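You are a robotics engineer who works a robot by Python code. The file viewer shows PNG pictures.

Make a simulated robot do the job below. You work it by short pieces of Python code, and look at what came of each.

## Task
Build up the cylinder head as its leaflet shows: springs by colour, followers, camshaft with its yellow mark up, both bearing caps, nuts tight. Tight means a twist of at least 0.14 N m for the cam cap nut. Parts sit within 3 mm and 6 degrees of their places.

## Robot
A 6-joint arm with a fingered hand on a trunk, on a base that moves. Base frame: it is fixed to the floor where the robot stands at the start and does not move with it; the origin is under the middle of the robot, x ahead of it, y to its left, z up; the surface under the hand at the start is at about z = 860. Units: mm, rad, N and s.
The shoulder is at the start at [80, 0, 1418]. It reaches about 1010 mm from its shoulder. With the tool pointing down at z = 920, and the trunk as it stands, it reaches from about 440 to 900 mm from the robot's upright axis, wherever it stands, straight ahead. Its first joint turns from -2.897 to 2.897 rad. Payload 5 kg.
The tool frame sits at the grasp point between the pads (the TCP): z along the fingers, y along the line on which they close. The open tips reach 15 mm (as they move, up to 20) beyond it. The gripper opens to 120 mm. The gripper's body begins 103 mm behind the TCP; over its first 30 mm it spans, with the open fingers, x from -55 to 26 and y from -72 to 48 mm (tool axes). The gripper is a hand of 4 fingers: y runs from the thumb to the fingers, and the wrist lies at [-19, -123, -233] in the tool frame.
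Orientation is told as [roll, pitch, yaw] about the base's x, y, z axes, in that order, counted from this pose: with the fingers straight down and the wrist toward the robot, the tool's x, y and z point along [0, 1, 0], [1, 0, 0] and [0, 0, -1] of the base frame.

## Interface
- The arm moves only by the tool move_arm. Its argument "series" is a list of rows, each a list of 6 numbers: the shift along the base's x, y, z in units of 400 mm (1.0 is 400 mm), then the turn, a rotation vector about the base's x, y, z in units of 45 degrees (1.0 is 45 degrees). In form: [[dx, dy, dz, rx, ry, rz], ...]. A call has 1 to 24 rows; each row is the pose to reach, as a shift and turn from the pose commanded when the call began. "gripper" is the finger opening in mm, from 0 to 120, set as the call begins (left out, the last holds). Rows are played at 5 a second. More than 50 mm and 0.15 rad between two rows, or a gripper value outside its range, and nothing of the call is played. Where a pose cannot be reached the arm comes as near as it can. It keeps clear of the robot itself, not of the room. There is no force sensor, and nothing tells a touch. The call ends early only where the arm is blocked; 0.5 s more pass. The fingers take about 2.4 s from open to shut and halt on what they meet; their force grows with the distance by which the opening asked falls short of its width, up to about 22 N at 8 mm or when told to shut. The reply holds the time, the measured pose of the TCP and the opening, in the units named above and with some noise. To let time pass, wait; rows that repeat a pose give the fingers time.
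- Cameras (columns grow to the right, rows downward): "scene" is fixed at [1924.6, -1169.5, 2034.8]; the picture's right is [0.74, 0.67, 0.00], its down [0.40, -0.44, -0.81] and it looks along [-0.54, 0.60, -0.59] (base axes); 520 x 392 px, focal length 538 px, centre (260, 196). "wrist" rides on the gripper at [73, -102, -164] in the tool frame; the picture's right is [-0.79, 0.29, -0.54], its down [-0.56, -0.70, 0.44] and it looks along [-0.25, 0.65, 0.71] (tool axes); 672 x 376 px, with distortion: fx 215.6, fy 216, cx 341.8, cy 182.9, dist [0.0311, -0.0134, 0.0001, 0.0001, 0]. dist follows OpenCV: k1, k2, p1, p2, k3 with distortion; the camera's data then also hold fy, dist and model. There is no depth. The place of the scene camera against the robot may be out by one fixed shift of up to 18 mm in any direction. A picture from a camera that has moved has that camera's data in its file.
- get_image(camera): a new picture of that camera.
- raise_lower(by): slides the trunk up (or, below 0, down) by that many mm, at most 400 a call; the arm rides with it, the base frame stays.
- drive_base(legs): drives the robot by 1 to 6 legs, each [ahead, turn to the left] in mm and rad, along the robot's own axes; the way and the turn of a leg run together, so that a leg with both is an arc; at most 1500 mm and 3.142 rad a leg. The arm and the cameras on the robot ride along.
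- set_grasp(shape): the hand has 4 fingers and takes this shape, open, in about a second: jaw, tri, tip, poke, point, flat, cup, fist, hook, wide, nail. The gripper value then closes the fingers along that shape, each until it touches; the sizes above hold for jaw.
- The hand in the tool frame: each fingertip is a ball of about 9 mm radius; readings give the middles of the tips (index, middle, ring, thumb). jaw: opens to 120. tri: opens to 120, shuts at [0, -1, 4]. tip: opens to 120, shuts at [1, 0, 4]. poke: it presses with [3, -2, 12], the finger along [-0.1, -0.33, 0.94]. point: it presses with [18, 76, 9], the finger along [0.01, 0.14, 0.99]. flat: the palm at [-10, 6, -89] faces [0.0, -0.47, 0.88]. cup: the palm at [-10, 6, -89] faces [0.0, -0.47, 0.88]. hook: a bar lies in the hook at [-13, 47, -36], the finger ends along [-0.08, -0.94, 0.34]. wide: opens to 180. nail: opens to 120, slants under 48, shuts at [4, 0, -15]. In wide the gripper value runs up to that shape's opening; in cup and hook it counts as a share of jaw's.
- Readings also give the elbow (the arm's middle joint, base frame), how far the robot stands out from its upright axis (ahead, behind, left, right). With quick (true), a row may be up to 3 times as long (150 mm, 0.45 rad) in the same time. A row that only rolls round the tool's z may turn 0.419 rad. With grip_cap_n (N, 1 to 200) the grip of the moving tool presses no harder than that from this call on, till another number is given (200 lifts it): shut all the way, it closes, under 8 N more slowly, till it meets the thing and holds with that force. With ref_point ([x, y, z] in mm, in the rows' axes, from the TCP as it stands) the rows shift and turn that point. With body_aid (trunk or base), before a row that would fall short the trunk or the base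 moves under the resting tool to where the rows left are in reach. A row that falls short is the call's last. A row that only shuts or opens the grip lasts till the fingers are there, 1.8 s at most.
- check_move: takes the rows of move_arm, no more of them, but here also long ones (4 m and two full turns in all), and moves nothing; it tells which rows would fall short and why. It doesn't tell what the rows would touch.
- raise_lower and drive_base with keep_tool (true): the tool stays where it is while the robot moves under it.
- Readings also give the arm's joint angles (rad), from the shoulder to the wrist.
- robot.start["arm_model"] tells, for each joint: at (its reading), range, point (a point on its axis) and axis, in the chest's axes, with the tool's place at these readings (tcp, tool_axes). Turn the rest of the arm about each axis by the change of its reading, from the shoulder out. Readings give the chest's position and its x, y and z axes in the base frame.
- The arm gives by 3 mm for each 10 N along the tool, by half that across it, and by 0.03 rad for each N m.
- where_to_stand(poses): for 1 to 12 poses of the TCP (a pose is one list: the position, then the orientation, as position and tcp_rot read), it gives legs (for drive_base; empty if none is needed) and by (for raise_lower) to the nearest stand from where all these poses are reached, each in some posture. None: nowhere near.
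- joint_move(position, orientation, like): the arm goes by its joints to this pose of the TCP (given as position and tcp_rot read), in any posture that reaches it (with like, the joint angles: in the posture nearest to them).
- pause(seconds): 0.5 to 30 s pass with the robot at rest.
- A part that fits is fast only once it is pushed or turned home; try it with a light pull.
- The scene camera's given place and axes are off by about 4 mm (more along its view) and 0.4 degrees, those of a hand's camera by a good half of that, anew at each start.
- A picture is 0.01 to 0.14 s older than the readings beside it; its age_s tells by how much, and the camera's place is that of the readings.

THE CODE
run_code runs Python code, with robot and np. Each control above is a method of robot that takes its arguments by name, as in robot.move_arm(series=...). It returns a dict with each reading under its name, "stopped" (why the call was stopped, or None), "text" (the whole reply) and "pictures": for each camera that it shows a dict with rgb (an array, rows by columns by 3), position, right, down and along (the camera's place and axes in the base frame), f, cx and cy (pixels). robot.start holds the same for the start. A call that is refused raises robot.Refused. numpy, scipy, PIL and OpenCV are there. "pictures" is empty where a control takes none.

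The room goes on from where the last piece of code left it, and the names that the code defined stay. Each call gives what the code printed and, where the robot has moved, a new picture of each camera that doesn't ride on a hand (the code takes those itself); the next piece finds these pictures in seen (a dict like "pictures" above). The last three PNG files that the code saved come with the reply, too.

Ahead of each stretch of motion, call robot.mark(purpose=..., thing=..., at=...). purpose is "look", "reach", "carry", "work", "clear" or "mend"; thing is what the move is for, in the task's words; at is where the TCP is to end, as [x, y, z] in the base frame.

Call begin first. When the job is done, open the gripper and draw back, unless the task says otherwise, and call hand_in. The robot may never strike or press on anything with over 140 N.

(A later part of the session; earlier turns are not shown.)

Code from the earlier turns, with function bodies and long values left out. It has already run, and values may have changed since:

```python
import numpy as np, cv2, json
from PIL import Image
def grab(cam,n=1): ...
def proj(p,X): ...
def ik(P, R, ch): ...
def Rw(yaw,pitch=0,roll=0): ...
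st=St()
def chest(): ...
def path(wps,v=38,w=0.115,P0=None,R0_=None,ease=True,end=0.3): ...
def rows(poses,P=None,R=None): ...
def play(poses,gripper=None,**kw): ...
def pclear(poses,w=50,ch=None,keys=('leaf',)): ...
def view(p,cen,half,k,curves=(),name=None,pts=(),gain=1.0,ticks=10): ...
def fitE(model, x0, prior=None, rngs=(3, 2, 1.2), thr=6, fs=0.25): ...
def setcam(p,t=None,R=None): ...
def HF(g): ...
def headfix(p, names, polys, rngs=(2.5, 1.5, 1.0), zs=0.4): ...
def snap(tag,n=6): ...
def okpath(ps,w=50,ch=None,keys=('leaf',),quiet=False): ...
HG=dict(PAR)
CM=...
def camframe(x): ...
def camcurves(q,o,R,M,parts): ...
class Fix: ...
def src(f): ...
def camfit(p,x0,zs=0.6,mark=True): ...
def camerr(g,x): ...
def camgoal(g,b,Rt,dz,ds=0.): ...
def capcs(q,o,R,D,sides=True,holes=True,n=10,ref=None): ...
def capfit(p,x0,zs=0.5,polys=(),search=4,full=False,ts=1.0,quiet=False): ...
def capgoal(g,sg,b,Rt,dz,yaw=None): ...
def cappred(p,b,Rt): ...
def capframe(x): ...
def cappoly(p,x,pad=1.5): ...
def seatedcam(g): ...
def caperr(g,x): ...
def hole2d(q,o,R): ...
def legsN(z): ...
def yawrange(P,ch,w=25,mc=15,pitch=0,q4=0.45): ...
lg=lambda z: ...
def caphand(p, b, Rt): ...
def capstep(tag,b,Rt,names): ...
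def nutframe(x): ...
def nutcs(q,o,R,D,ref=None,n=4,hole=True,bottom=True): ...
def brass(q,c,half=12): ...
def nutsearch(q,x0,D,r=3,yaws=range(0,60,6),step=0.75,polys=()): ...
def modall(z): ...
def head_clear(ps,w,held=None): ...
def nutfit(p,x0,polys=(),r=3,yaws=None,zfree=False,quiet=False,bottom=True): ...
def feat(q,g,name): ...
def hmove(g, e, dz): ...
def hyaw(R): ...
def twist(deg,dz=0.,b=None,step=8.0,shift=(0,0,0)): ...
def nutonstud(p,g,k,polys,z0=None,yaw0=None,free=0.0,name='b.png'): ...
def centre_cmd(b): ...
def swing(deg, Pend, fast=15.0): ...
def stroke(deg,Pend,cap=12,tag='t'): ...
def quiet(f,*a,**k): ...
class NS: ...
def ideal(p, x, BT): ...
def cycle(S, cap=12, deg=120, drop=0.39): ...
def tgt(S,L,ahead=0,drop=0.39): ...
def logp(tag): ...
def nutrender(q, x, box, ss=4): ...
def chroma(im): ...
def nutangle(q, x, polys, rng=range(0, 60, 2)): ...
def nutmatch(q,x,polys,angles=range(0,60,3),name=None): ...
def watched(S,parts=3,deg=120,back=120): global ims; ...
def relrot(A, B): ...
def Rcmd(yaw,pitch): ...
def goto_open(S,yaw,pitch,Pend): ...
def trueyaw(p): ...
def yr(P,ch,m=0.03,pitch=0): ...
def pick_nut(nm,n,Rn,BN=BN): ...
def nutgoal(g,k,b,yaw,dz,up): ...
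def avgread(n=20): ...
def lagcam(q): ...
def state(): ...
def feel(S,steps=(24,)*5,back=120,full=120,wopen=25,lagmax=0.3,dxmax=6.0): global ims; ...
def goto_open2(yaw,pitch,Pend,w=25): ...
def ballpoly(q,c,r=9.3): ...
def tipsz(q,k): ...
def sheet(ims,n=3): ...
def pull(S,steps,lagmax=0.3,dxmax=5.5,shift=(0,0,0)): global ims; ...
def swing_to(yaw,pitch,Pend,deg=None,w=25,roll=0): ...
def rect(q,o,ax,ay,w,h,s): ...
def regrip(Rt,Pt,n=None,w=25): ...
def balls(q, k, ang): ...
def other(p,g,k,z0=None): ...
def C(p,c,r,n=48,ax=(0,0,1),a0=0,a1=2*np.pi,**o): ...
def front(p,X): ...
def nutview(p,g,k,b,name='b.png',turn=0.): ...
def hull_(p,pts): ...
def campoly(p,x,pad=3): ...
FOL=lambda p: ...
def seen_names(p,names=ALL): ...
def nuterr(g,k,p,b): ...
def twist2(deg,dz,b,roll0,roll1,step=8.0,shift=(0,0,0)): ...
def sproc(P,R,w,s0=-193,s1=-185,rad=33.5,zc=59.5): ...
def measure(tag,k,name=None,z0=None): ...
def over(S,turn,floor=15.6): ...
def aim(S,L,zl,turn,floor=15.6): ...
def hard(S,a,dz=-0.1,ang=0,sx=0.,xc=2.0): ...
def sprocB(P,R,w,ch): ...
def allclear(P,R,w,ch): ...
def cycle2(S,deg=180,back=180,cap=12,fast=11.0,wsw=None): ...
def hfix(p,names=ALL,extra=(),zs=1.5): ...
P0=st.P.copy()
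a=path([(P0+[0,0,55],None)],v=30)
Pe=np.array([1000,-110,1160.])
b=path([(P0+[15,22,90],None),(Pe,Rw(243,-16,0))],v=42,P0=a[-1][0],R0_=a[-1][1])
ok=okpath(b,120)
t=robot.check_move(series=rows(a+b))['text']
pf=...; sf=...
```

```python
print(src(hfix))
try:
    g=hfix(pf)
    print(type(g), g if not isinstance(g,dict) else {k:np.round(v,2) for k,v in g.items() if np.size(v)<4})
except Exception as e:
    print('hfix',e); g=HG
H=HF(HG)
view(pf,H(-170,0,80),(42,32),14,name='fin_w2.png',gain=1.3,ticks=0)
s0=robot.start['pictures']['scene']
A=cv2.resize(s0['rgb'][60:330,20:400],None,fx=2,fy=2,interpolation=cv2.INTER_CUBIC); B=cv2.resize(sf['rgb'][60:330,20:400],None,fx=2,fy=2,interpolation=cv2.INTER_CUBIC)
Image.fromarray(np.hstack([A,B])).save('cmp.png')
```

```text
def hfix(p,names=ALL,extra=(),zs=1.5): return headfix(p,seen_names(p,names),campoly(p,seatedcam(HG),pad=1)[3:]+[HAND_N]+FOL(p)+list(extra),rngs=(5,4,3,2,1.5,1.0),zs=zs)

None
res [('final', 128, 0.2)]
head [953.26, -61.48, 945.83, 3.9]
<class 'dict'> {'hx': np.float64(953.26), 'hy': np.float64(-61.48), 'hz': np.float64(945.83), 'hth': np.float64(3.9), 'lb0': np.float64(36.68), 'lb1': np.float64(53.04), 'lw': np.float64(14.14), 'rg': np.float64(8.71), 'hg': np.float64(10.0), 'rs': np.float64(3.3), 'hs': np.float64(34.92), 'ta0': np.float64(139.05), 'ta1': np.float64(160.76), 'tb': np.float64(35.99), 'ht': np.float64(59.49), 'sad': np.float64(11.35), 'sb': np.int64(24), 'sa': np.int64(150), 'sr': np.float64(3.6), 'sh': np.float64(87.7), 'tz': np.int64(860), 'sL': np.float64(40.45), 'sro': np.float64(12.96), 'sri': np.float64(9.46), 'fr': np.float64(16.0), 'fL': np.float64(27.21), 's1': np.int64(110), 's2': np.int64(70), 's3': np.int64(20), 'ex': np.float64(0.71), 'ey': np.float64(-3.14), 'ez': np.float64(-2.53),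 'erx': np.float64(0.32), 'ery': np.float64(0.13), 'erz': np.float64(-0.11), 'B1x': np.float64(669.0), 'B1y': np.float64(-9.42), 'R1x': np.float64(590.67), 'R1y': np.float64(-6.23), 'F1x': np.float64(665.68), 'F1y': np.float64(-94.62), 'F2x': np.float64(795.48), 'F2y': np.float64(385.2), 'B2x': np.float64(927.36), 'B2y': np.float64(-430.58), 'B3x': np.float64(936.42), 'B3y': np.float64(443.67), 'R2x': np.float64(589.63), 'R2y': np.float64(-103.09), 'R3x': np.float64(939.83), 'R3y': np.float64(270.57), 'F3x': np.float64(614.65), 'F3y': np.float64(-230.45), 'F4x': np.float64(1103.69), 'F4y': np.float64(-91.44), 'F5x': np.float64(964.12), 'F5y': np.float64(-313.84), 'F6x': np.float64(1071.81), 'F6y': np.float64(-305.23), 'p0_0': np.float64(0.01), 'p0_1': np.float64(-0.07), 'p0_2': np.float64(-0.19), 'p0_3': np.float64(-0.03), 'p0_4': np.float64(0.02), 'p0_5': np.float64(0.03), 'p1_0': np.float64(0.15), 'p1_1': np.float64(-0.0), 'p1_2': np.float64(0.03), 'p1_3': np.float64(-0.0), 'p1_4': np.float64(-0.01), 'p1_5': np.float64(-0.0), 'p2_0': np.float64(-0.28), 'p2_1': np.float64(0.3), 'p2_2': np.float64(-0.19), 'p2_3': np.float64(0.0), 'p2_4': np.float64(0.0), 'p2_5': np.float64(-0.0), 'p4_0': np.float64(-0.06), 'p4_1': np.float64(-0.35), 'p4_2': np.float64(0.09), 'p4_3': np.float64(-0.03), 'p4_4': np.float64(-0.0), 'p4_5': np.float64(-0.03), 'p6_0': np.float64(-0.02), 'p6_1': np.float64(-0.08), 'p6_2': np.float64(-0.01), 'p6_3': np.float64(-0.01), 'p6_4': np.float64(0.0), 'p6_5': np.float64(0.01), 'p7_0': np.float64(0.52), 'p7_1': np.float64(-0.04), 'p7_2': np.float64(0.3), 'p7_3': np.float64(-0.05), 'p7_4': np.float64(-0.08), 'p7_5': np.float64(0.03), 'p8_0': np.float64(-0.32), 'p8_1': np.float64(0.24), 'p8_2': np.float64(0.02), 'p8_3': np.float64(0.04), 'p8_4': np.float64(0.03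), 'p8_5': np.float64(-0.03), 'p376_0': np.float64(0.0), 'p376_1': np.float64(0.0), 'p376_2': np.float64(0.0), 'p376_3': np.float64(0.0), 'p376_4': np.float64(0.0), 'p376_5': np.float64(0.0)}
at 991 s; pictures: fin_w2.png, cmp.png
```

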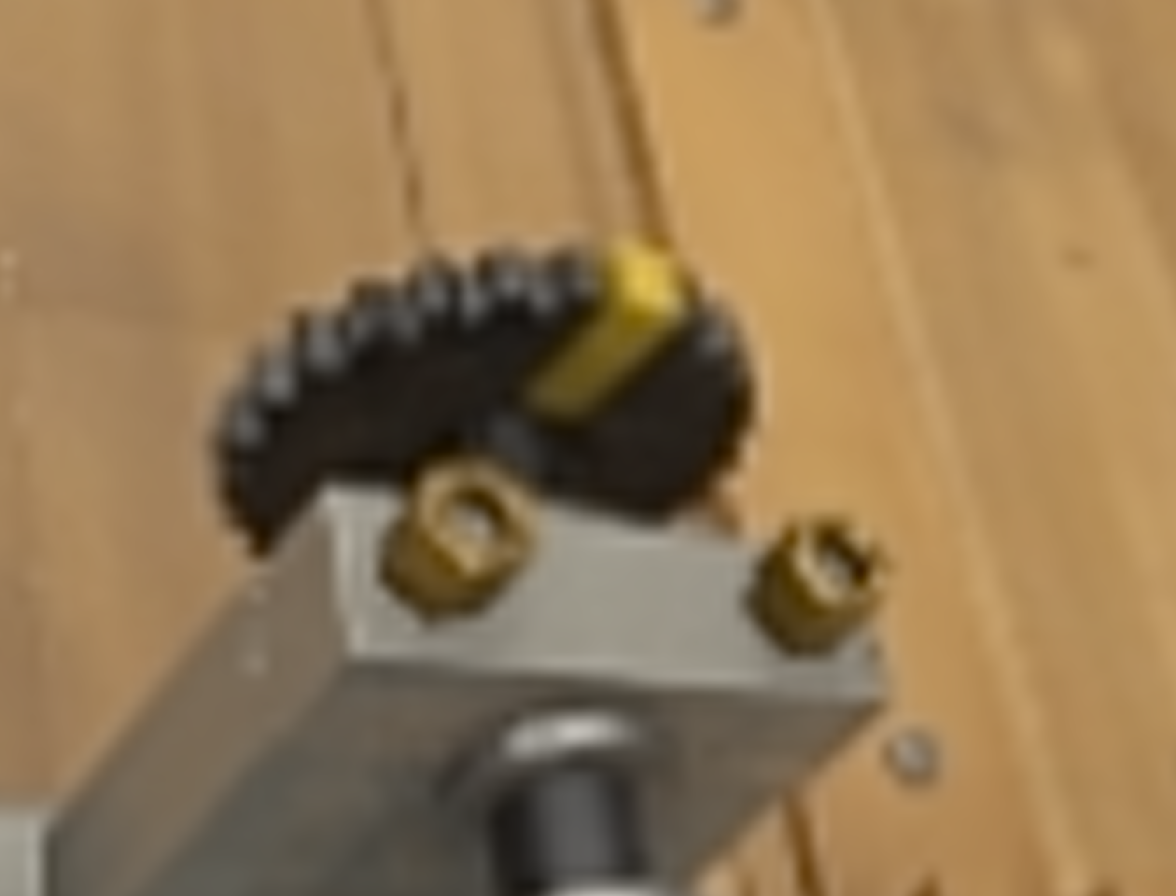

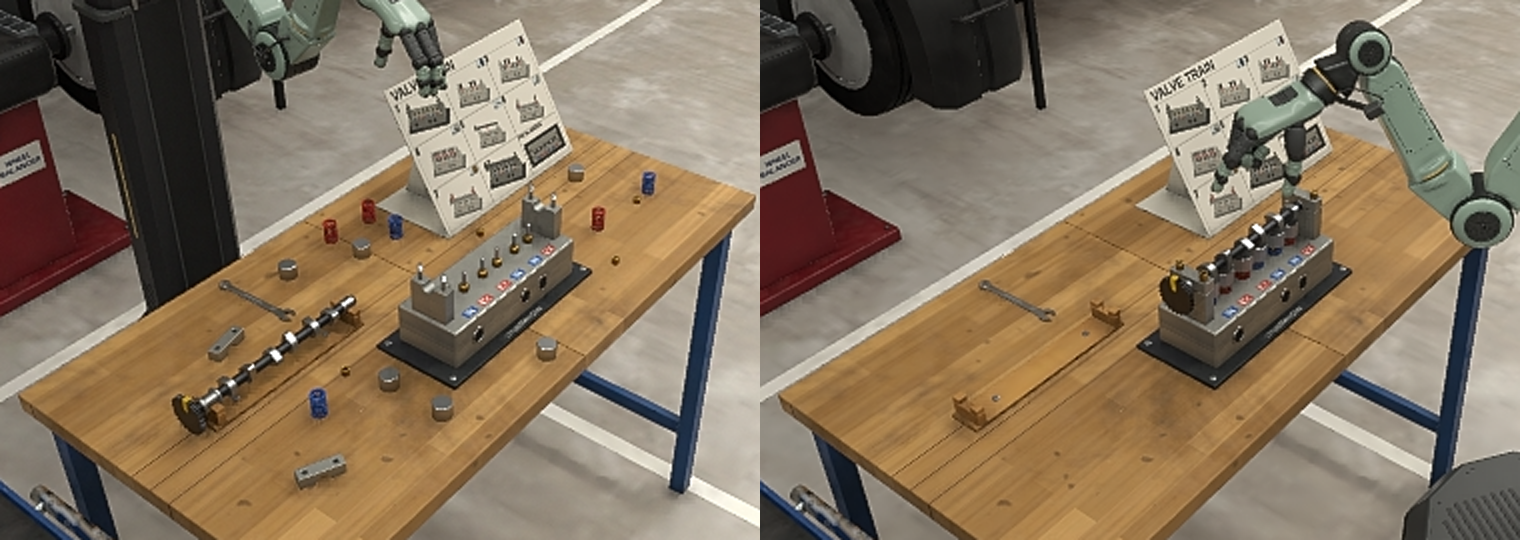

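```python
print(CM); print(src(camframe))
x0=seatedcam(g)
def markmod(x):
    xx=x0.copy(); xx[5]=x[0]; o,R=camframe(xx); o=o+x[1]*R[:,1]
    return o,R
# yellow blob against the projected mark box, over roll and axial shift
im=pf['f32']; Y=(np.minimum(im[...,0],im[...,1])-im[...,2])/(im.sum(2)+1)*3
c=proj(pf,HF(g)(-189,0,85))[0]; x_,y_=int(c[0])-12,int(c[1])-12
sub=im[y_:y_+24,x_:x_+24]; m=((sub[...,1]-sub[...,2])/(sub[...,1]+1)>0.5)&(sub[...,1]>0.8*sub[...,0])&(sub[...,1]>55)
best=[]
for roll in np.arange(-12,12.1,0.5):
  for ds in np.arange(-3,3.1,0.5):
    o,R=markmod((roll,ds)); s0_=CM['ss0']+CM['mt']; s1_=CM['ss1']-CM['mt']
    pts=np.array([o+R@[a_,s_,r_] for a_ in (-CM['mw'],CM['mw']) for s_,r_ in ((s0_,CM['m0']),(s0_,CM['m1']),(s1_,CM['m1']))])
    uv=(proj(pf,pts)-[x_,y_]+0.5)*8-0.5; M=np.zeros((192,192),np.uint8); cv2.fillConvexPoly(M,cv2.convexHull(np.round(uv).astype(np.int32)),1)
    M=M.reshape(24,8,24,8).mean((1,3)); best.append((((M-m)**2).sum(),roll,ds,pts))
best.sort(key=lambda t:t[0]); print([(round(b_[0],1),b_[1],b_[2]) for b_ in best[:6]], m.sum())
view(pf,HF(g)(-189,0,78),(20,16),26,pts=list(best[0][3]),name='mk.png',gain=1.3,ticks=0)
```

```text
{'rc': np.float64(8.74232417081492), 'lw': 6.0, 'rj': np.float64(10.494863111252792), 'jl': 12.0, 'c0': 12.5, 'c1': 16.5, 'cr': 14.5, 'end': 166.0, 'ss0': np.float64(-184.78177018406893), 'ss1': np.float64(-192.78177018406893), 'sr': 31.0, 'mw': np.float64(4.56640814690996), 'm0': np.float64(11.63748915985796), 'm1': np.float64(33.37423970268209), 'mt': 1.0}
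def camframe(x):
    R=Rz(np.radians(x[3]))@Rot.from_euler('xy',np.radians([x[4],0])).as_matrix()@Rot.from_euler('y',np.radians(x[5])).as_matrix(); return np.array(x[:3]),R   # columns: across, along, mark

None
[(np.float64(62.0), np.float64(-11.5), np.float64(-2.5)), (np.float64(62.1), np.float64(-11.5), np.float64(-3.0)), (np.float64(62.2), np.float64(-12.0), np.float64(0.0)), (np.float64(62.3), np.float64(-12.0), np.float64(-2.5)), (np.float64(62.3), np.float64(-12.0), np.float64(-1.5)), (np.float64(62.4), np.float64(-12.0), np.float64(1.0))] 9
at 991 s; pictures: mk.png
```

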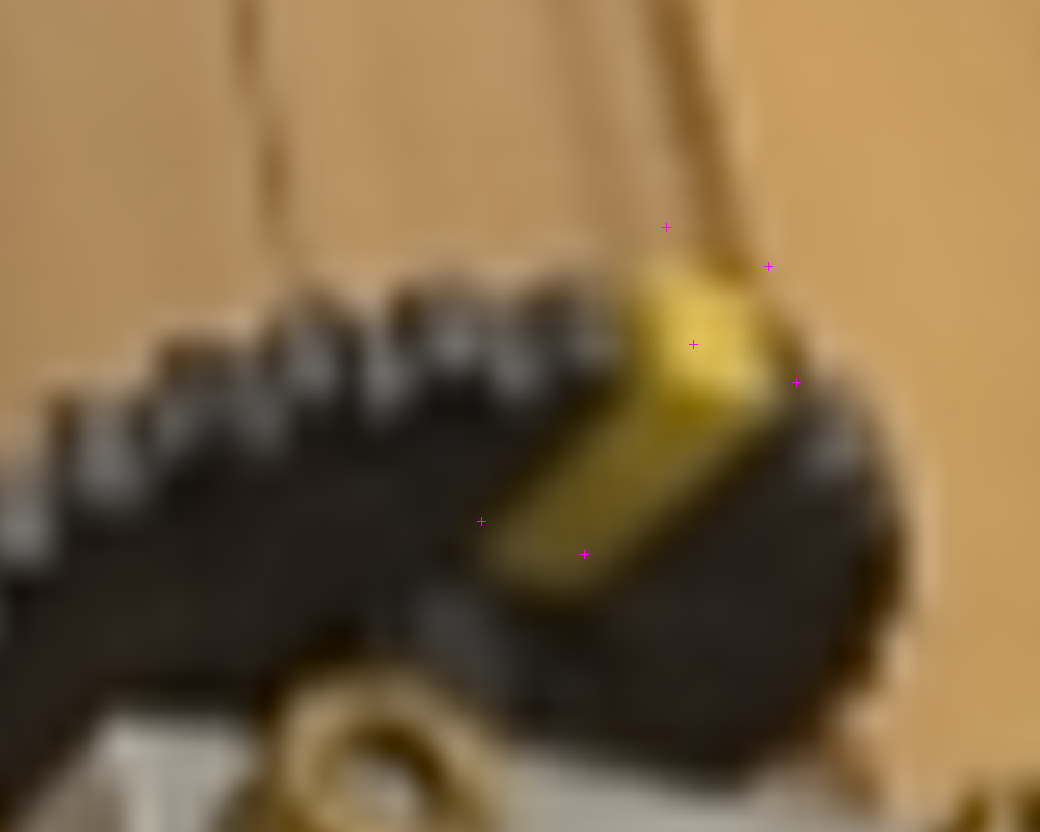

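```python
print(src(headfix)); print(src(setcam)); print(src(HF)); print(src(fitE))
Hh=HF(g)
def markpts(roll,ds=0):
    o,R=markmod((roll,ds)); s0_=CM['ss0']+CM['mt']; s1_=CM['ss1']-CM['mt']
    E=[]
    for a_ in (-CM['mw'],CM['mw']):
        E+= [o+R@[a_,s0_,r_] for r_ in np.linspace(CM['m0'],CM['m1'],10)]+[o+R@[a_,s_,CM['m1']] for s_ in np.linspace(s0_,s1_,6)]
    return np.array(E)
o,R=markmod((0,0)); th=np.linspace(0,2*np.pi,90)
rim=np.array([o+R@[31*np.sin(t),CM['ss0'],31*np.cos(t)] for t in th])
nut=np.array([Hh(-150+6.5*np.cos(t),sb*24+6.5*np.sin(t),91.5) for sb in (-1,1) for t in th[::4]])
cap=np.array([Hh(a_,b_,79.5) for a_ in (-139,-161) for b_ in np.linspace(-36,36,25)])
view(pf,Hh(-170,0,80),(36,28),16,curves=[markpts(0),rim,nut,cap],name='mk.png',gain=1.3,ticks=10)
```

```text
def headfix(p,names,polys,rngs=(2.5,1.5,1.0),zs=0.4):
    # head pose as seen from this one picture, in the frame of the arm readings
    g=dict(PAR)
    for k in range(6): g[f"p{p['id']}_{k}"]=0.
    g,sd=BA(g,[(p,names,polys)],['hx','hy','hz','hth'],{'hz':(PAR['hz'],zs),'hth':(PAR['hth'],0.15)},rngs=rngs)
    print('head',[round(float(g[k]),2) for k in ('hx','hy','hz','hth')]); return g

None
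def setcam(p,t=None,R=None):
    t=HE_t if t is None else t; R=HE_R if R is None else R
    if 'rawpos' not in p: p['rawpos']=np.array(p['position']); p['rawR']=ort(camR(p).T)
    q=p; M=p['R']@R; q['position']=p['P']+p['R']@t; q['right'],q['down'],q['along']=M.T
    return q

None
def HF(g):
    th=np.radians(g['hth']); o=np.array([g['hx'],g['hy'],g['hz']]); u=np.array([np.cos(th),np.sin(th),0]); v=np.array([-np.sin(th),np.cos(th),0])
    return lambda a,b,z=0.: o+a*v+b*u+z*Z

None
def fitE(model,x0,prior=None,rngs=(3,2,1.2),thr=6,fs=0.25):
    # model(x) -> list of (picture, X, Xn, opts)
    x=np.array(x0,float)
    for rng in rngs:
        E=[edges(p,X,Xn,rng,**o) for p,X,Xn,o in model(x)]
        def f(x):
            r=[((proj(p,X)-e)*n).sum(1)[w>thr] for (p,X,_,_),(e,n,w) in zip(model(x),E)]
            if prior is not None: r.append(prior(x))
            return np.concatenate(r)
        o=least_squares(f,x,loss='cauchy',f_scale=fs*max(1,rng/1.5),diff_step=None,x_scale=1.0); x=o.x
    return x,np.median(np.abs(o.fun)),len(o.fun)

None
at 991 s; pictures: mk.png
```

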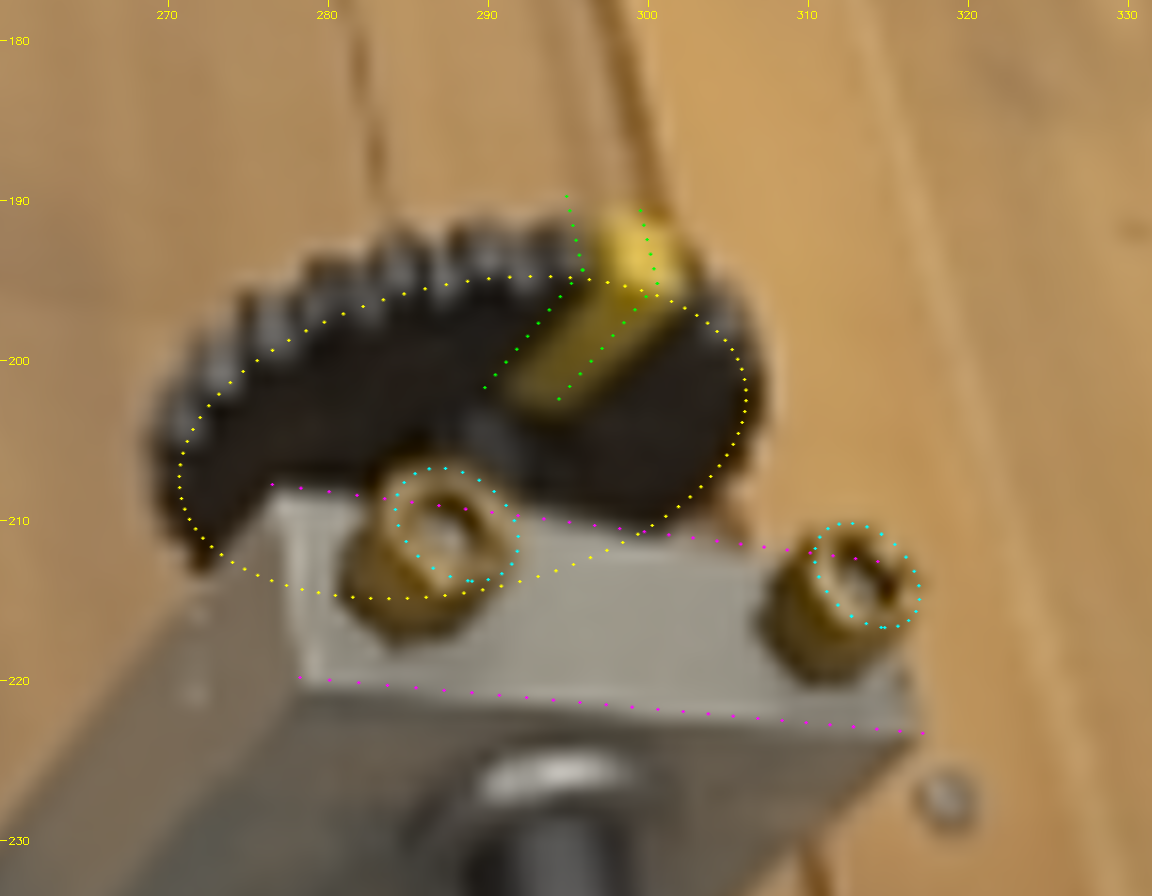

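```python
print(len(st.pics))
Hm=HF(HG)(-189,0,88)
for p in st.pics[-150:]:
    d=Hm-np.array(p['position']); z=d@np.array(p['along'])
    if z<=0: continue
    uv=proj(p,Hm)[0]
    if not(10<uv[0]<662 and 10<uv[1]<366): continue
    im=p['f32'] if 'f32' in p else p['rgb'].astype(float)
    x_,y_=int(uv[0]),int(uv[1]); sub=im[max(y_-12,0):y_+12,max(x_-12,0):x_+12]
    m=(sub[...,1]-sub[...,2]>0.55*sub[...,1])&(sub[...,1]>0.78*sub[...,0])&(sub[...,1]>70)
    print(p['id'],p['tag'],uv.round(),round(np.linalg.norm(d)),(-d).round(),int(m.sum()))
```

```text
377
231 N1s15 [298.  19.] 439 [ 64. 399. 173.] 19
232 N1c15 [299.  19.] 440 [ 65. 400. 172.] 16
234 N1p15_1349 [74. 55.] 329 [ 64. 273. 172.] 0
239 N1s16 [300.  20.] 441 [ 64. 401. 172.] 19
240 N1c16 [300.  19.] 440 [ 64. 401. 171.] 24
244 N1p16_1469 [72. 53.] 329 [ 63. 273. 172.] 0
249 N1s17 [299.  21.] 440 [ 63. 400. 172.] 30
250 N1c17 [299.  20.] 440 [ 63. 400. 172.] 26
256 N1s18 [409. 118.] 498 [-20. 470. 163.] 13
257 N1c18 [409. 118.] 498 [-19. 470. 163.] 12
258 N1p18_1545 [389.  99.] 492 [  3. 464. 162.] 24
259 N1p18_1553 [371.  83.] 484 [ 20. 456. 163.] 11
260 N1p18_1558 [362.  74.] 478 [ 32. 449. 162.] 15
261 N1o18 [358.  73.] 478 [ 27. 449. 163.] 10
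262 N1s19 [420. 132.] 501 [-20. 474. 160.] 0
263 N1c19 [419. 132.] 501 [-20. 474. 160.] 0
264 N1p19_20 [385.  88.] 486 [ 27. 459. 158.] 12
265 N1p19_29 [363.  71.] 477 [ 44. 446. 165.] 19
266 N1o19 [367.  68.] 475 [ 44. 445. 159.] 19
267 N1s20 [410. 126.] 501 [-20. 475. 158.] 0
268 N1c20 [411. 124.] 500 [-19. 474. 159.] 0
269 N1p20_22 [369.  81.] 481 [ 30. 453. 158.] 18
270 N1p20_29 [354.  66.] 472 [ 44. 443. 158.] 22
271 N1p20_36 [330.  49.] 465 [ 50. 434. 158.] 16
272 N1o20 [335.  51.] 463 [ 55. 432. 159.] 15
273 N2s20 [420. 143.] 506 [ 39. 480. 155.] 0
274 N2c20 [420. 142.] 506 [ 39. 480. 155.] 0
275 N2p20_18 [390. 103.] 494 [ 79. 462. 155.] 9
276 N2p20_28 [371.  83.] 484 [100. 447. 154.] 19
277 N2p20_34 [358.  69.] 475 [109. 436. 155.] 14
278 N2p20_41 [339.  51.] 466 [117. 425. 153.] 17
279 N2o20 [342.  53.] 464 [121. 421. 152.] 20
280 N2s21 [402. 114.] 496 [ 59. 467. 159.] 10
281 N2c21 [401. 112.] 497 [ 58. 468. 159.] 16
282 N2p21_24 [350.  67.] 474 [106. 433. 161.] 18
283 N2p21_29 [337.  55.] 468 [111. 425. 161.] 17
284 N2o21 [337.  56.] 466 [110. 423. 160.] 18
289 N3over [362. 243.] 254 [ -1. 177. 183.] 0
290 N3low [365. 243.] 248 [ -0. 175. 176.] 0
291 N3in [367. 242.] 245 [  1. 174. 173.] 0
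292 N3t1 [294. 205.] 206 [ 77. -74. 177.] 98
293 N3o1 [295. 205.] 206 [ 76. -76. 176.] 91
294 N3s2 [372. 250.] 235 [-31. 157. 173.] 0
295 N3t2 [296. 205.] 203 [ 75. -75. 173.] 89
296 N3o2 [297. 205.] 205 [ 76. -76. 175.] 85
297 N3s3 [374. 250.] 235 [-32. 157. 171.] 0
298 N3t3 [295. 205.] 202 [ 74. -74. 173.] 94
299 N3o3 [297. 204.] 203 [ 75. -76. 173.] 92
300 N3s4 [373. 250.] 235 [-32. 157. 173.] 0
301 N3t4 [296. 205.] 202 [ 74. -75. 173.] 87
302 N3o4 [297. 205.] 204 [ 75. -76. 174.] 100
303 N3s5 [373. 250.] 235 [-31. 157. 173.] 0
304 N3t5 [297. 205.] 202 [ 75. -75. 171.] 94
305 N3o5 [296. 205.] 202 [ 74. -75. 172.] 85
306 N3s6 [374. 250.] 235 [-31. 157. 171.] 0
307 N3t6 [296. 205.] 203 [ 75. -75. 173.] 87
308 N3o6 [296. 205.] 202 [ 74. -75. 172.] 87
309 N3s7 [373. 251.] 235 [-32. 156. 173.] 0
310 N3t7 [298. 206.] 200 [ 73. -76. 171.] 84
311 N3o7 [296. 205.] 203 [ 75. -75. 173.] 96
312 N3s8 [374. 250.] 235 [-32. 157. 171.] 0
313 N3t8 [297. 206.] 202 [ 74. -76. 172.] 92
314 N3o8 [296. 205.] 202 [ 74. -75. 172.] 99
315 N3s9 [373. 251.] 234 [-31. 155. 172.] 0
316 N3c9 [373. 251.] 234 [-31. 155. 173.] 0
317 N3p9_62 [363. 207.] 244 [ 99. 141. 172.] 2
318 N3o9 [363. 207.] 244 [ 99. 142. 172.] 0
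319 N3s10 [368. 216.] 243 [ 64. 170. 162.] 0
320 N3c10 [368. 217.] 243 [ 65. 169. 162.] 0
321 N3p10_22 [360. 204.] 242 [110. 143. 162.] 21
322 N3p10_30 [355. 200.] 242 [123. 132. 162.] 0
323 N3p10_37 [348. 196.] 240 [130. 119. 163.] 0
324 N3o10 [352. 196.] 241 [134. 118. 161.] 0
326 N4at [406. 238.] 147 [  62. -133.   -5.] 0
327 N4held [400. 232.] 146 [  62. -132.   -6.] 0
329 N4over [344. 202.] 253 [-30. 180. 175.] 0
330 N4low [348. 200.] 247 [-29. 179. 168.] 0
331 N4in [350. 199.] 245 [-29. 179. 164.] 0
332 N4t1 [302. 260.] 196 [ 24. -79. 177.] 123
333 N4o1 [303. 258.] 195 [ 26. -80. 176.] 109
334 N4s2 [360. 206.] 243 [-75. 153. 174.] 0
335 N4t2 [302. 262.] 192 [ 23. -78. 174.] 118
336 N4o2 [302. 262.] 192 [ 23. -78. 174.] 112
337 N4s3 [362. 205.] 243 [-75. 156. 171.] 1
338 N4t3 [304. 261.] 191 [ 23. -80. 173.] 117
339 N4o3 [303. 262.] 192 [ 23. -78. 174.] 117
340 N4s4 [361. 205.] 243 [-75. 156. 171.] 0
341 N4t4 [304. 260.] 191 [ 23. -79. 173.] 112
342 N4o4 [303. 260.] 191 [ 24. -79. 172.] 99
343 N4s5 [362. 206.] 243 [-74. 157. 171.] 0
344 N4t5 [304. 261.] 189 [ 22. -79. 171.] 134
345 N4o5 [304. 262.] 192 [ 23. -80. 173.] 114
346 N4s6 [363. 204.] 242 [-76. 155. 169.] 0
347 N4t6 [303. 257.] 191 [ 25. -79. 172.] 120
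348 N4o6 [304. 261.] 191 [ 22. -80. 172.] 116
349 N4o6b [304. 261.] 191 [ 22. -80. 172.] 113
350 N4o6c [304. 261.] 191 [ 23. -80. 172.] 120
351 N4o6d [304. 261.] 191 [ 22. -80. 172.] 106
352 N4s7 [362. 205.] 243 [-75. 155. 171.] 0
353 N4t7 [303. 258.] 191 [ 25. -79. 172.] 115
354 N4o7 [302. 260.] 191 [ 23. -79. 173.] 110
355 N4s8 [363. 206.] 243 [-74. 157. 170.] 1
356 N4t8 [304. 258.] 190 [ 25. -80. 171.] 121
357 N4o8 [305. 259.] 191 [ 24. -80. 172.] 105
358 N4s9 [362. 205.] 241 [-75. 154. 170.] 0
359 N4c9 [361. 203.] 243 [-77. 156. 170.] 0
360 N4p9_42 [341. 187.] 234 [ 16. 159. 171.] 45
361 N4p9_60 [328. 185.] 227 [ 50. 140. 171.] 51
362 N4p9_76 [318. 186.] 221 [ 77. 116. 172.] 51
363 N4p9_92 [310. 195.] 216 [ 97.  82. 175.] 55
364 N4o9 [308. 191.] 213 [ 94.  83. 173.] 60
365 N4s10 [328. 186.] 228 [ 43. 154. 162.] 47
366 N4c10 [328. 186.] 227 [ 42. 154. 162.] 44
367 N4p10_22 [315. 186.] 217 [ 80. 122. 161.] 53
368 N4p10_28 [307. 186.] 214 [ 87. 112. 161.] 56
369 N4o10 [312. 189.] 215 [ 90. 108. 162.] 53
370 N4s11 [328. 185.] 228 [ 44. 154. 162.] 48
371 N4c11 [329. 184.] 228 [ 44. 155. 161.] 47
372 N4p11_16 [322. 187.] 221 [ 77. 131. 160.] 45
373 N4p11_22 [314. 187.] 219 [ 82. 120. 163.] 48
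374 N4p11_26 [315. 190.] 217 [ 91. 111. 163.] 56
375 N4o11 [312. 188.] 216 [ 88. 111. 163.] 53
376 final [296. 194.] 384 [169. 236. 251.] 14
at 991 s; pictures: none, as the robot has not moved
```

```python
import io,contextlib
def quiet(f,*a,**k):
    with contextlib.redirect_stdout(io.StringIO()): return f(*a,**k)
GF={}
def ov(i,roll=0,half=(34,28),k=8):
    p=st.pics[i]
    if i not in GF:
        try: GF[i]=quiet(hfix,p)
        except Exception as e: print(i,e); GF[i]=HG
    gg=GF[i]; Hh=HF(gg); xx=seatedcam(gg); xx[5]=roll; o,R=camframe(xx)
    s0_=CM['ss0']+CM['mt']; s1_=CM['ss1']-CM['mt']; E=[]
    for a_ in (-CM['mw'],CM['mw']):
        E+=[o+R@[a_,s_,CM['m1']] for s_ in np.linspace(s0_,s1_,5)]
        sv=s0_ if (np.array(p['position'])-o)@R[:,1]>-189 else s1_
        E+=[o+R@[a_,sv,r_] for r_ in np.linspace(CM['m0'],CM['m1'],6)]
    cap=np.array([Hh(a_,b_,79.5) for a_ in (-139,-161) for b_ in np.linspace(-36,36,19)])
    im=view(p,Hh(-178,0,85),half,k,curves=[np.array(E),cap],gain=1.3,ticks=0)
    cv2.putText(im,f"{i} {p['tag']}",(5,20),0,0.6,(255,255,255),2); return im
ims=[ov(i,half=(42,36),k=6) for i in (293,314,333,357,364,375)]
Image.fromarray(np.vstack([np.hstack(ims[:3]),np.hstack(ims[3:])])).save('mk.png')
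print({i:[round(float(GF[i][k]),1) for k in ('hx','hy','hz','hth')] for i in GF})
```

```text
{293: [953.3, -62.9, 946.3, 3.9], 314: [953.7, -61.0, 946.4, 3.8], 333: [954.9, -60.7, 945.9, 3.9], 357: [954.2, -61.2, 945.5, 4.0], 364: [953.5, -60.9, 944.9, 3.9], 375: [953.3, -60.9, 945.3, 3.9]}
at 991 s; pictures: mk.png
```

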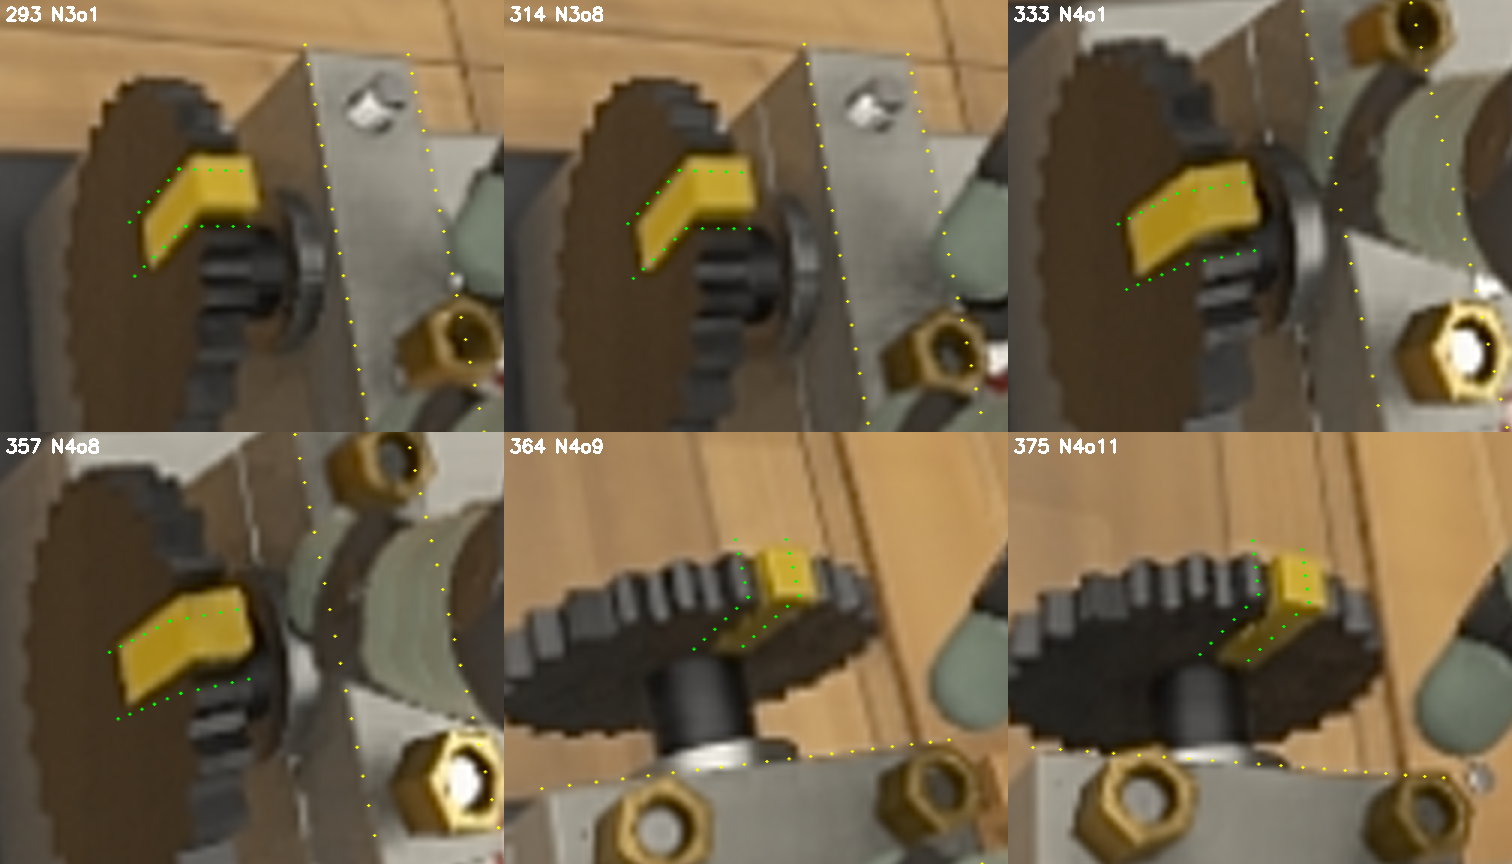

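```python
def rect(p,gg,z,a0=-202,a1=-136,b0=-40,b1=40,k=9,grid=True):
    Hh=HF(gg); A,B=np.meshgrid(np.arange(a0,a1,1/k),np.arange(b0,b1,1/k),indexing='ij')
    o=Hh(0,0,z); va=Hh(1,0,z)-o; vb=Hh(0,1,z)-o
    X=o+A.reshape(-1,1)*va+B.reshape(-1,1)*vb; uv=proj(p,X).reshape(A.shape+(2,)).astype(np.float32)
    s=(255*(np.clip(p['f32'],0,255)/255)**(1/1.3)).astype(np.float32)
    im=np.clip(cv2.remap(s,uv[...,0],uv[...,1],cv2.INTER_CUBIC),0,255).astype(np.uint8)
    if grid:
        for b_ in (-24,0,24):
            for y in range(0,im.shape[0],8): cv2.circle(im,(int((b_-b0)*k),y),1,(0,255,0),-1)
        for x in range(0,im.shape[1],8): cv2.circle(im,(x,int((-150-a0)*k)),1,(0,255,0),-1)
        for b_ in range(-10,11,2): cv2.line(im,(int((b_-b0)*k),0),(int((b_-b0)*k),12 if b_%10 else 22),(0,255,255),1)
    cv2.putText(im,f"{p['id']} {p['tag']}",(5,20),0,0.6,(255,255,255),2); return im
GF[376]=g
ims=[rect(st.pics[i],GF[i],92,k=6.5) for i in (314,333,357,364,375,376)]
Image.fromarray(np.vstack([np.hstack(ims[:3]),np.hstack(ims[3:])])).save('mk.png')
```

```text
at 991 s; pictures: mk.png
```

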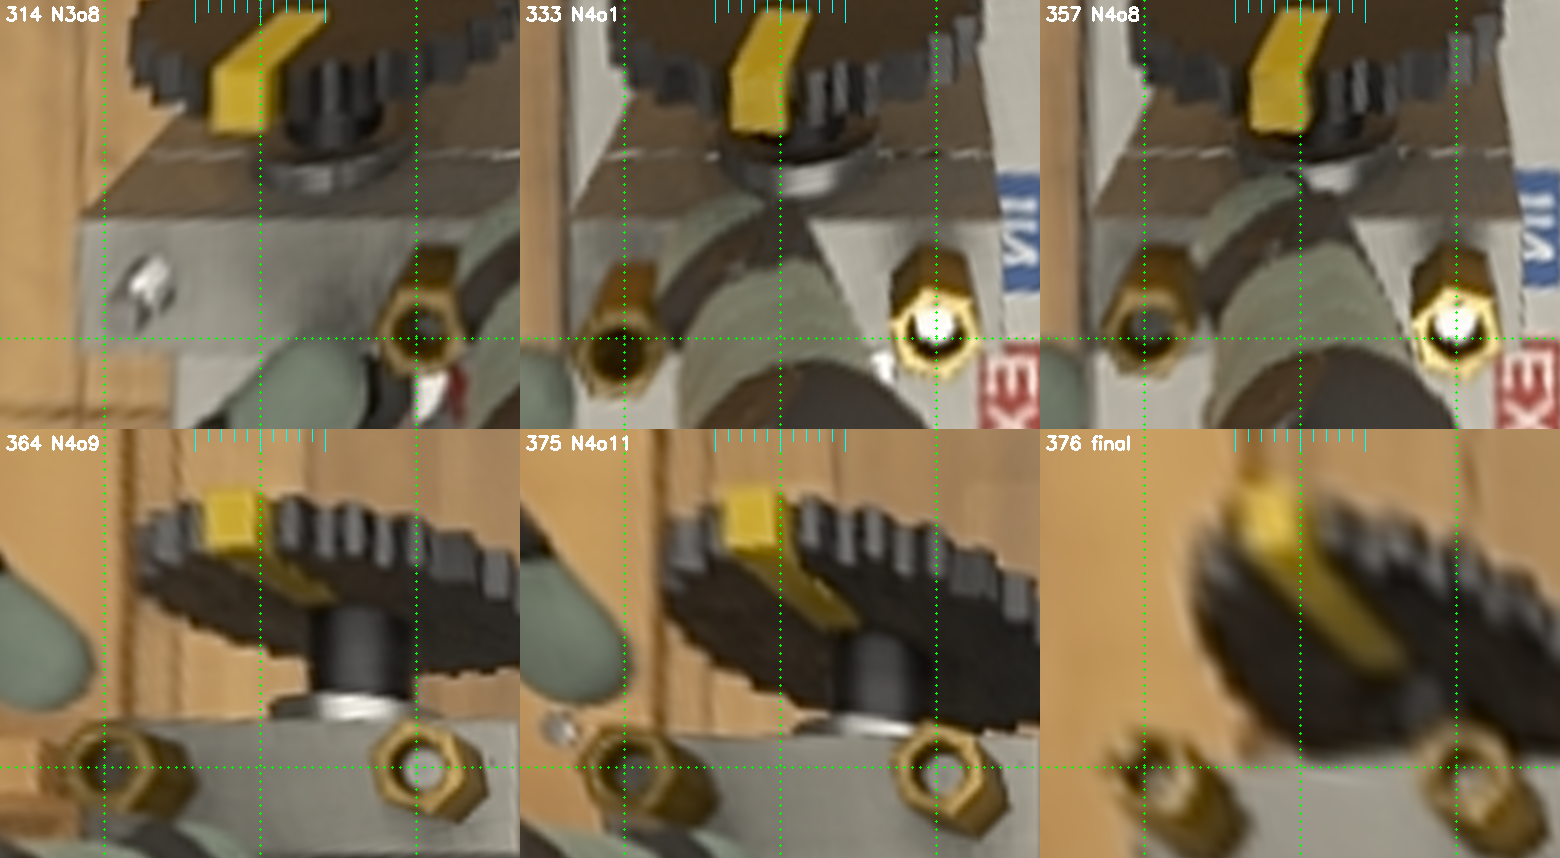

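```python
L=[]
for p in st.pics[:231]:
    d=Hm-np.array(p['position']); z=d@np.array(p['along'])
    if z<=0: continue
    uv=proj(p,Hm)[0]
    if not(10<uv[0]<662 and 10<uv[1]<366): continue
    im=p['f32']; x_,y_=int(uv[0]),int(uv[1]); sub=im[max(y_-12,0):y_+12,max(x_-12,0):x_+12]
    m=(sub[...,1]-sub[...,2]>0.55*sub[...,1])&(sub[...,1]>0.78*sub[...,0])&(sub[...,1]>70)
    if m.sum()>8: L.append(p['id']); print(p['id'],p['tag'],uv.round(),round(np.linalg.norm(d)),(-d).round(),int(m.sum()))
print([(p['id'],p['tag']) for p in st.pics[60:140]])
print([(p['id'],p['tag']) for p in st.pics[284:292]])
```

```text
75 F3hover [487.  69.] 483 [-476.   66.   48.] 21
98 camlow [463. 298.] 294 [-124.  220.  151.] 29
99 camlow2 [471. 299.] 288 [-125.  219.  139.] 65
100 camseat [478. 299.] 286 [-124.  221.  132.] 57
101 camrel [480. 299.] 284 [-123.  219.  131.] 54
122 N2over [389.  94.] 490 [ 72. 446. 190.] 14
123 N2low [390.  92.] 487 [ 70. 447. 182.] 13
134 N2s4 [393.  89.] 487 [ 70. 449. 173.] 9
137 N2s5 [394.  88.] 483 [ 69. 447. 171.] 10
143 N2s7 [394.  89.] 484 [ 69. 447. 173.] 10
146 N2s8 [394.  89.] 484 [ 69. 447. 174.] 11
152 N2s10 [395.  88.] 484 [ 72. 447. 171.] 11
155 N2s11 [394.  88.] 484 [ 70. 447. 172.] 11
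159 N2c12 [393.  88.] 484 [ 71. 447. 172.] 11
164 N2s13 [395.  87.] 483 [ 71. 446. 171.] 11
165 N2c13 [395.  87.] 484 [ 72. 447. 171.] 12
170 N2s14 [357.  72.] 477 [ 94. 438. 163.] 20
171 N2c14 [357.  69.] 477 [ 94. 439. 162.] 24
172 N2t14_0 [324.  48.] 460 [116. 415. 162.] 13
173 N2t14_1 [285.  26.] 440 [129. 388. 164.] 19
183 N1low [386.  89.] 485 [ 12. 449. 183.] 14
184 N1in [388.  86.] 483 [ 11. 449. 177.] 10
187 N1s2 [390.  87.] 483 [ 11. 450. 174.] 17
193 N1s4 [390.  85.] 483 [ 11. 450. 174.] 11
196 N1s5 [390.  85.] 482 [ 10. 451. 171.] 17
199 N1s6 [390.  86.] 483 [ 11. 451. 173.] 14
202 N1s7 [390.  85.] 483 [ 10. 451. 173.] 12
205 N1s8 [390.  87.] 483 [ 10. 451. 172.] 21
208 N1s9 [391.  86.] 482 [ 11. 451. 170.] 18
214 N1s11 [390.  86.] 483 [ 11. 452. 171.] 24
215 N1c11 [390.  85.] 482 [ 11. 451. 171.] 27
219 N1s12 [263.  11.] 427 [ 78. 387. 164.] 23
220 N1c12 [263.  11.] 428 [ 78. 388. 163.] 25
223 N1s13 [267.  13.] 430 [ 75. 390. 165.] 19
224 N1c13 [266.  12.] 431 [ 75. 391. 165.] 17
[(60, 'f3rel'), (61, 'F1hover'), (62, 'F1held'), (63, 'f4hover'), (64, 'f4low'), (65, 'f4down'), (66, 'f4rel'), (67, 'F2hover'), (68, 'F2held'), (69, 'f5hover'), (70, 'f5low'), (71, 'f5down'), (72, 'f5rel'), (73, 'side'), (74, 'N'), (75, 'F3hover'), (76, 'F3held'), (77, 'f6hover'), (78, 'f6low'), (79, 'f6down'), (80, 'f6rel'), (81, 'camhover'), (82, 'campre'), (83, 'camheld'), (84, 'camheld2'), (85, 'camlift'), (86, 'camlift2'), (87, 'camback'), (88, 'campre2'), (89, 'camheld3'), (90, 'camlift3'), (91, 'camback2'), (92, 'camback3'), (93, 'campre3'), (94, 'camheld4'), (95, 'camlift4'), (96, 'camlift5'), (97, 'camover'), (98, 'camlow'), (99, 'camlow2'), (100, 'camseat'), (101, 'camrel'), (102, 'C1hover'), (103, 'C1at'), (104, 'C1held'), (105, 'C1over'), (106, 'C1low'), (107, 'C1in'),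 (108, 'C1down'), (109, 'C1done'), (110, 'K2'), (111, 'C2hover'), (112, 'C2at'), (113, 'C2held'), (114, 'C2over'), (115, 'C2low'), (116, 'C2in'), (117, 'C2down'), (118, 'N2hover'), (119, 'N2at'), (120, 'N2held'), (121, 'N2up'), (122, 'N2over'), (123, 'N2low'), (124, 'N2in'), (125, 'N2in2'), (126, 'N2t1'), (127, 'N2o1'), (128, 'N2s2'), (129, 'N2t2'), (130, 'N2o2'), (131, 'N2s3'), (132, 'N2t3'), (133, 'N2o3'), (134, 'N2s4'), (135, 'N2t4'), (136, 'N2o4'), (137, 'N2s5'), (138, 'N2t5'), (139, 'N2o5')]
[(284, 'N2o21'), (285, 'N3hover'), (286, 'N3at'), (287, 'N3held'), (288, 'N3up'), (289, 'N3over'), (290, 'N3low'), (291, 'N3in')]
at 991 s; pictures: none, as the robot has not moved
```

```python
ids=(101,123,165,184,215,257,274,281,293)
ims=[]
for i in ids:
    p=st.pics[i]
    if i not in GF:
        try: GF[i]=quiet(hfix,p)
        except Exception as e: print(i,e); GF[i]=HG
    ims.append(rect(p,GF[i],92,a0=-215,a1=-136,k=6))
Image.fromarray(np.vstack([np.hstack(ims[:3]),np.hstack(ims[3:6]),np.hstack(ims[6:])])).save('mk.png')
print({i:[round(float(GF[i][k]),1) for k in ('hx','hy','hz','hth')] for i in ids})
```

```text
{101: [954.0, -60.3, 944.8, 3.7], 123: [953.4, -61.1, 946.6, 4.0], 165: [951.9, -61.6, 945.8, 4.0], 184: [952.6, -60.7, 946.9, 4.0], 215: [953.1, -61.2, 946.1, 3.9], 257: [953.2, -61.4, 945.4, 4.0], 274: [953.6, -60.2, 947.2, 4.1], 281: [952.0, -60.6, 945.9, 3.9], 293: [953.3, -62.9, 946.3, 3.9]}
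at 991 s; pictures: mk.png
```

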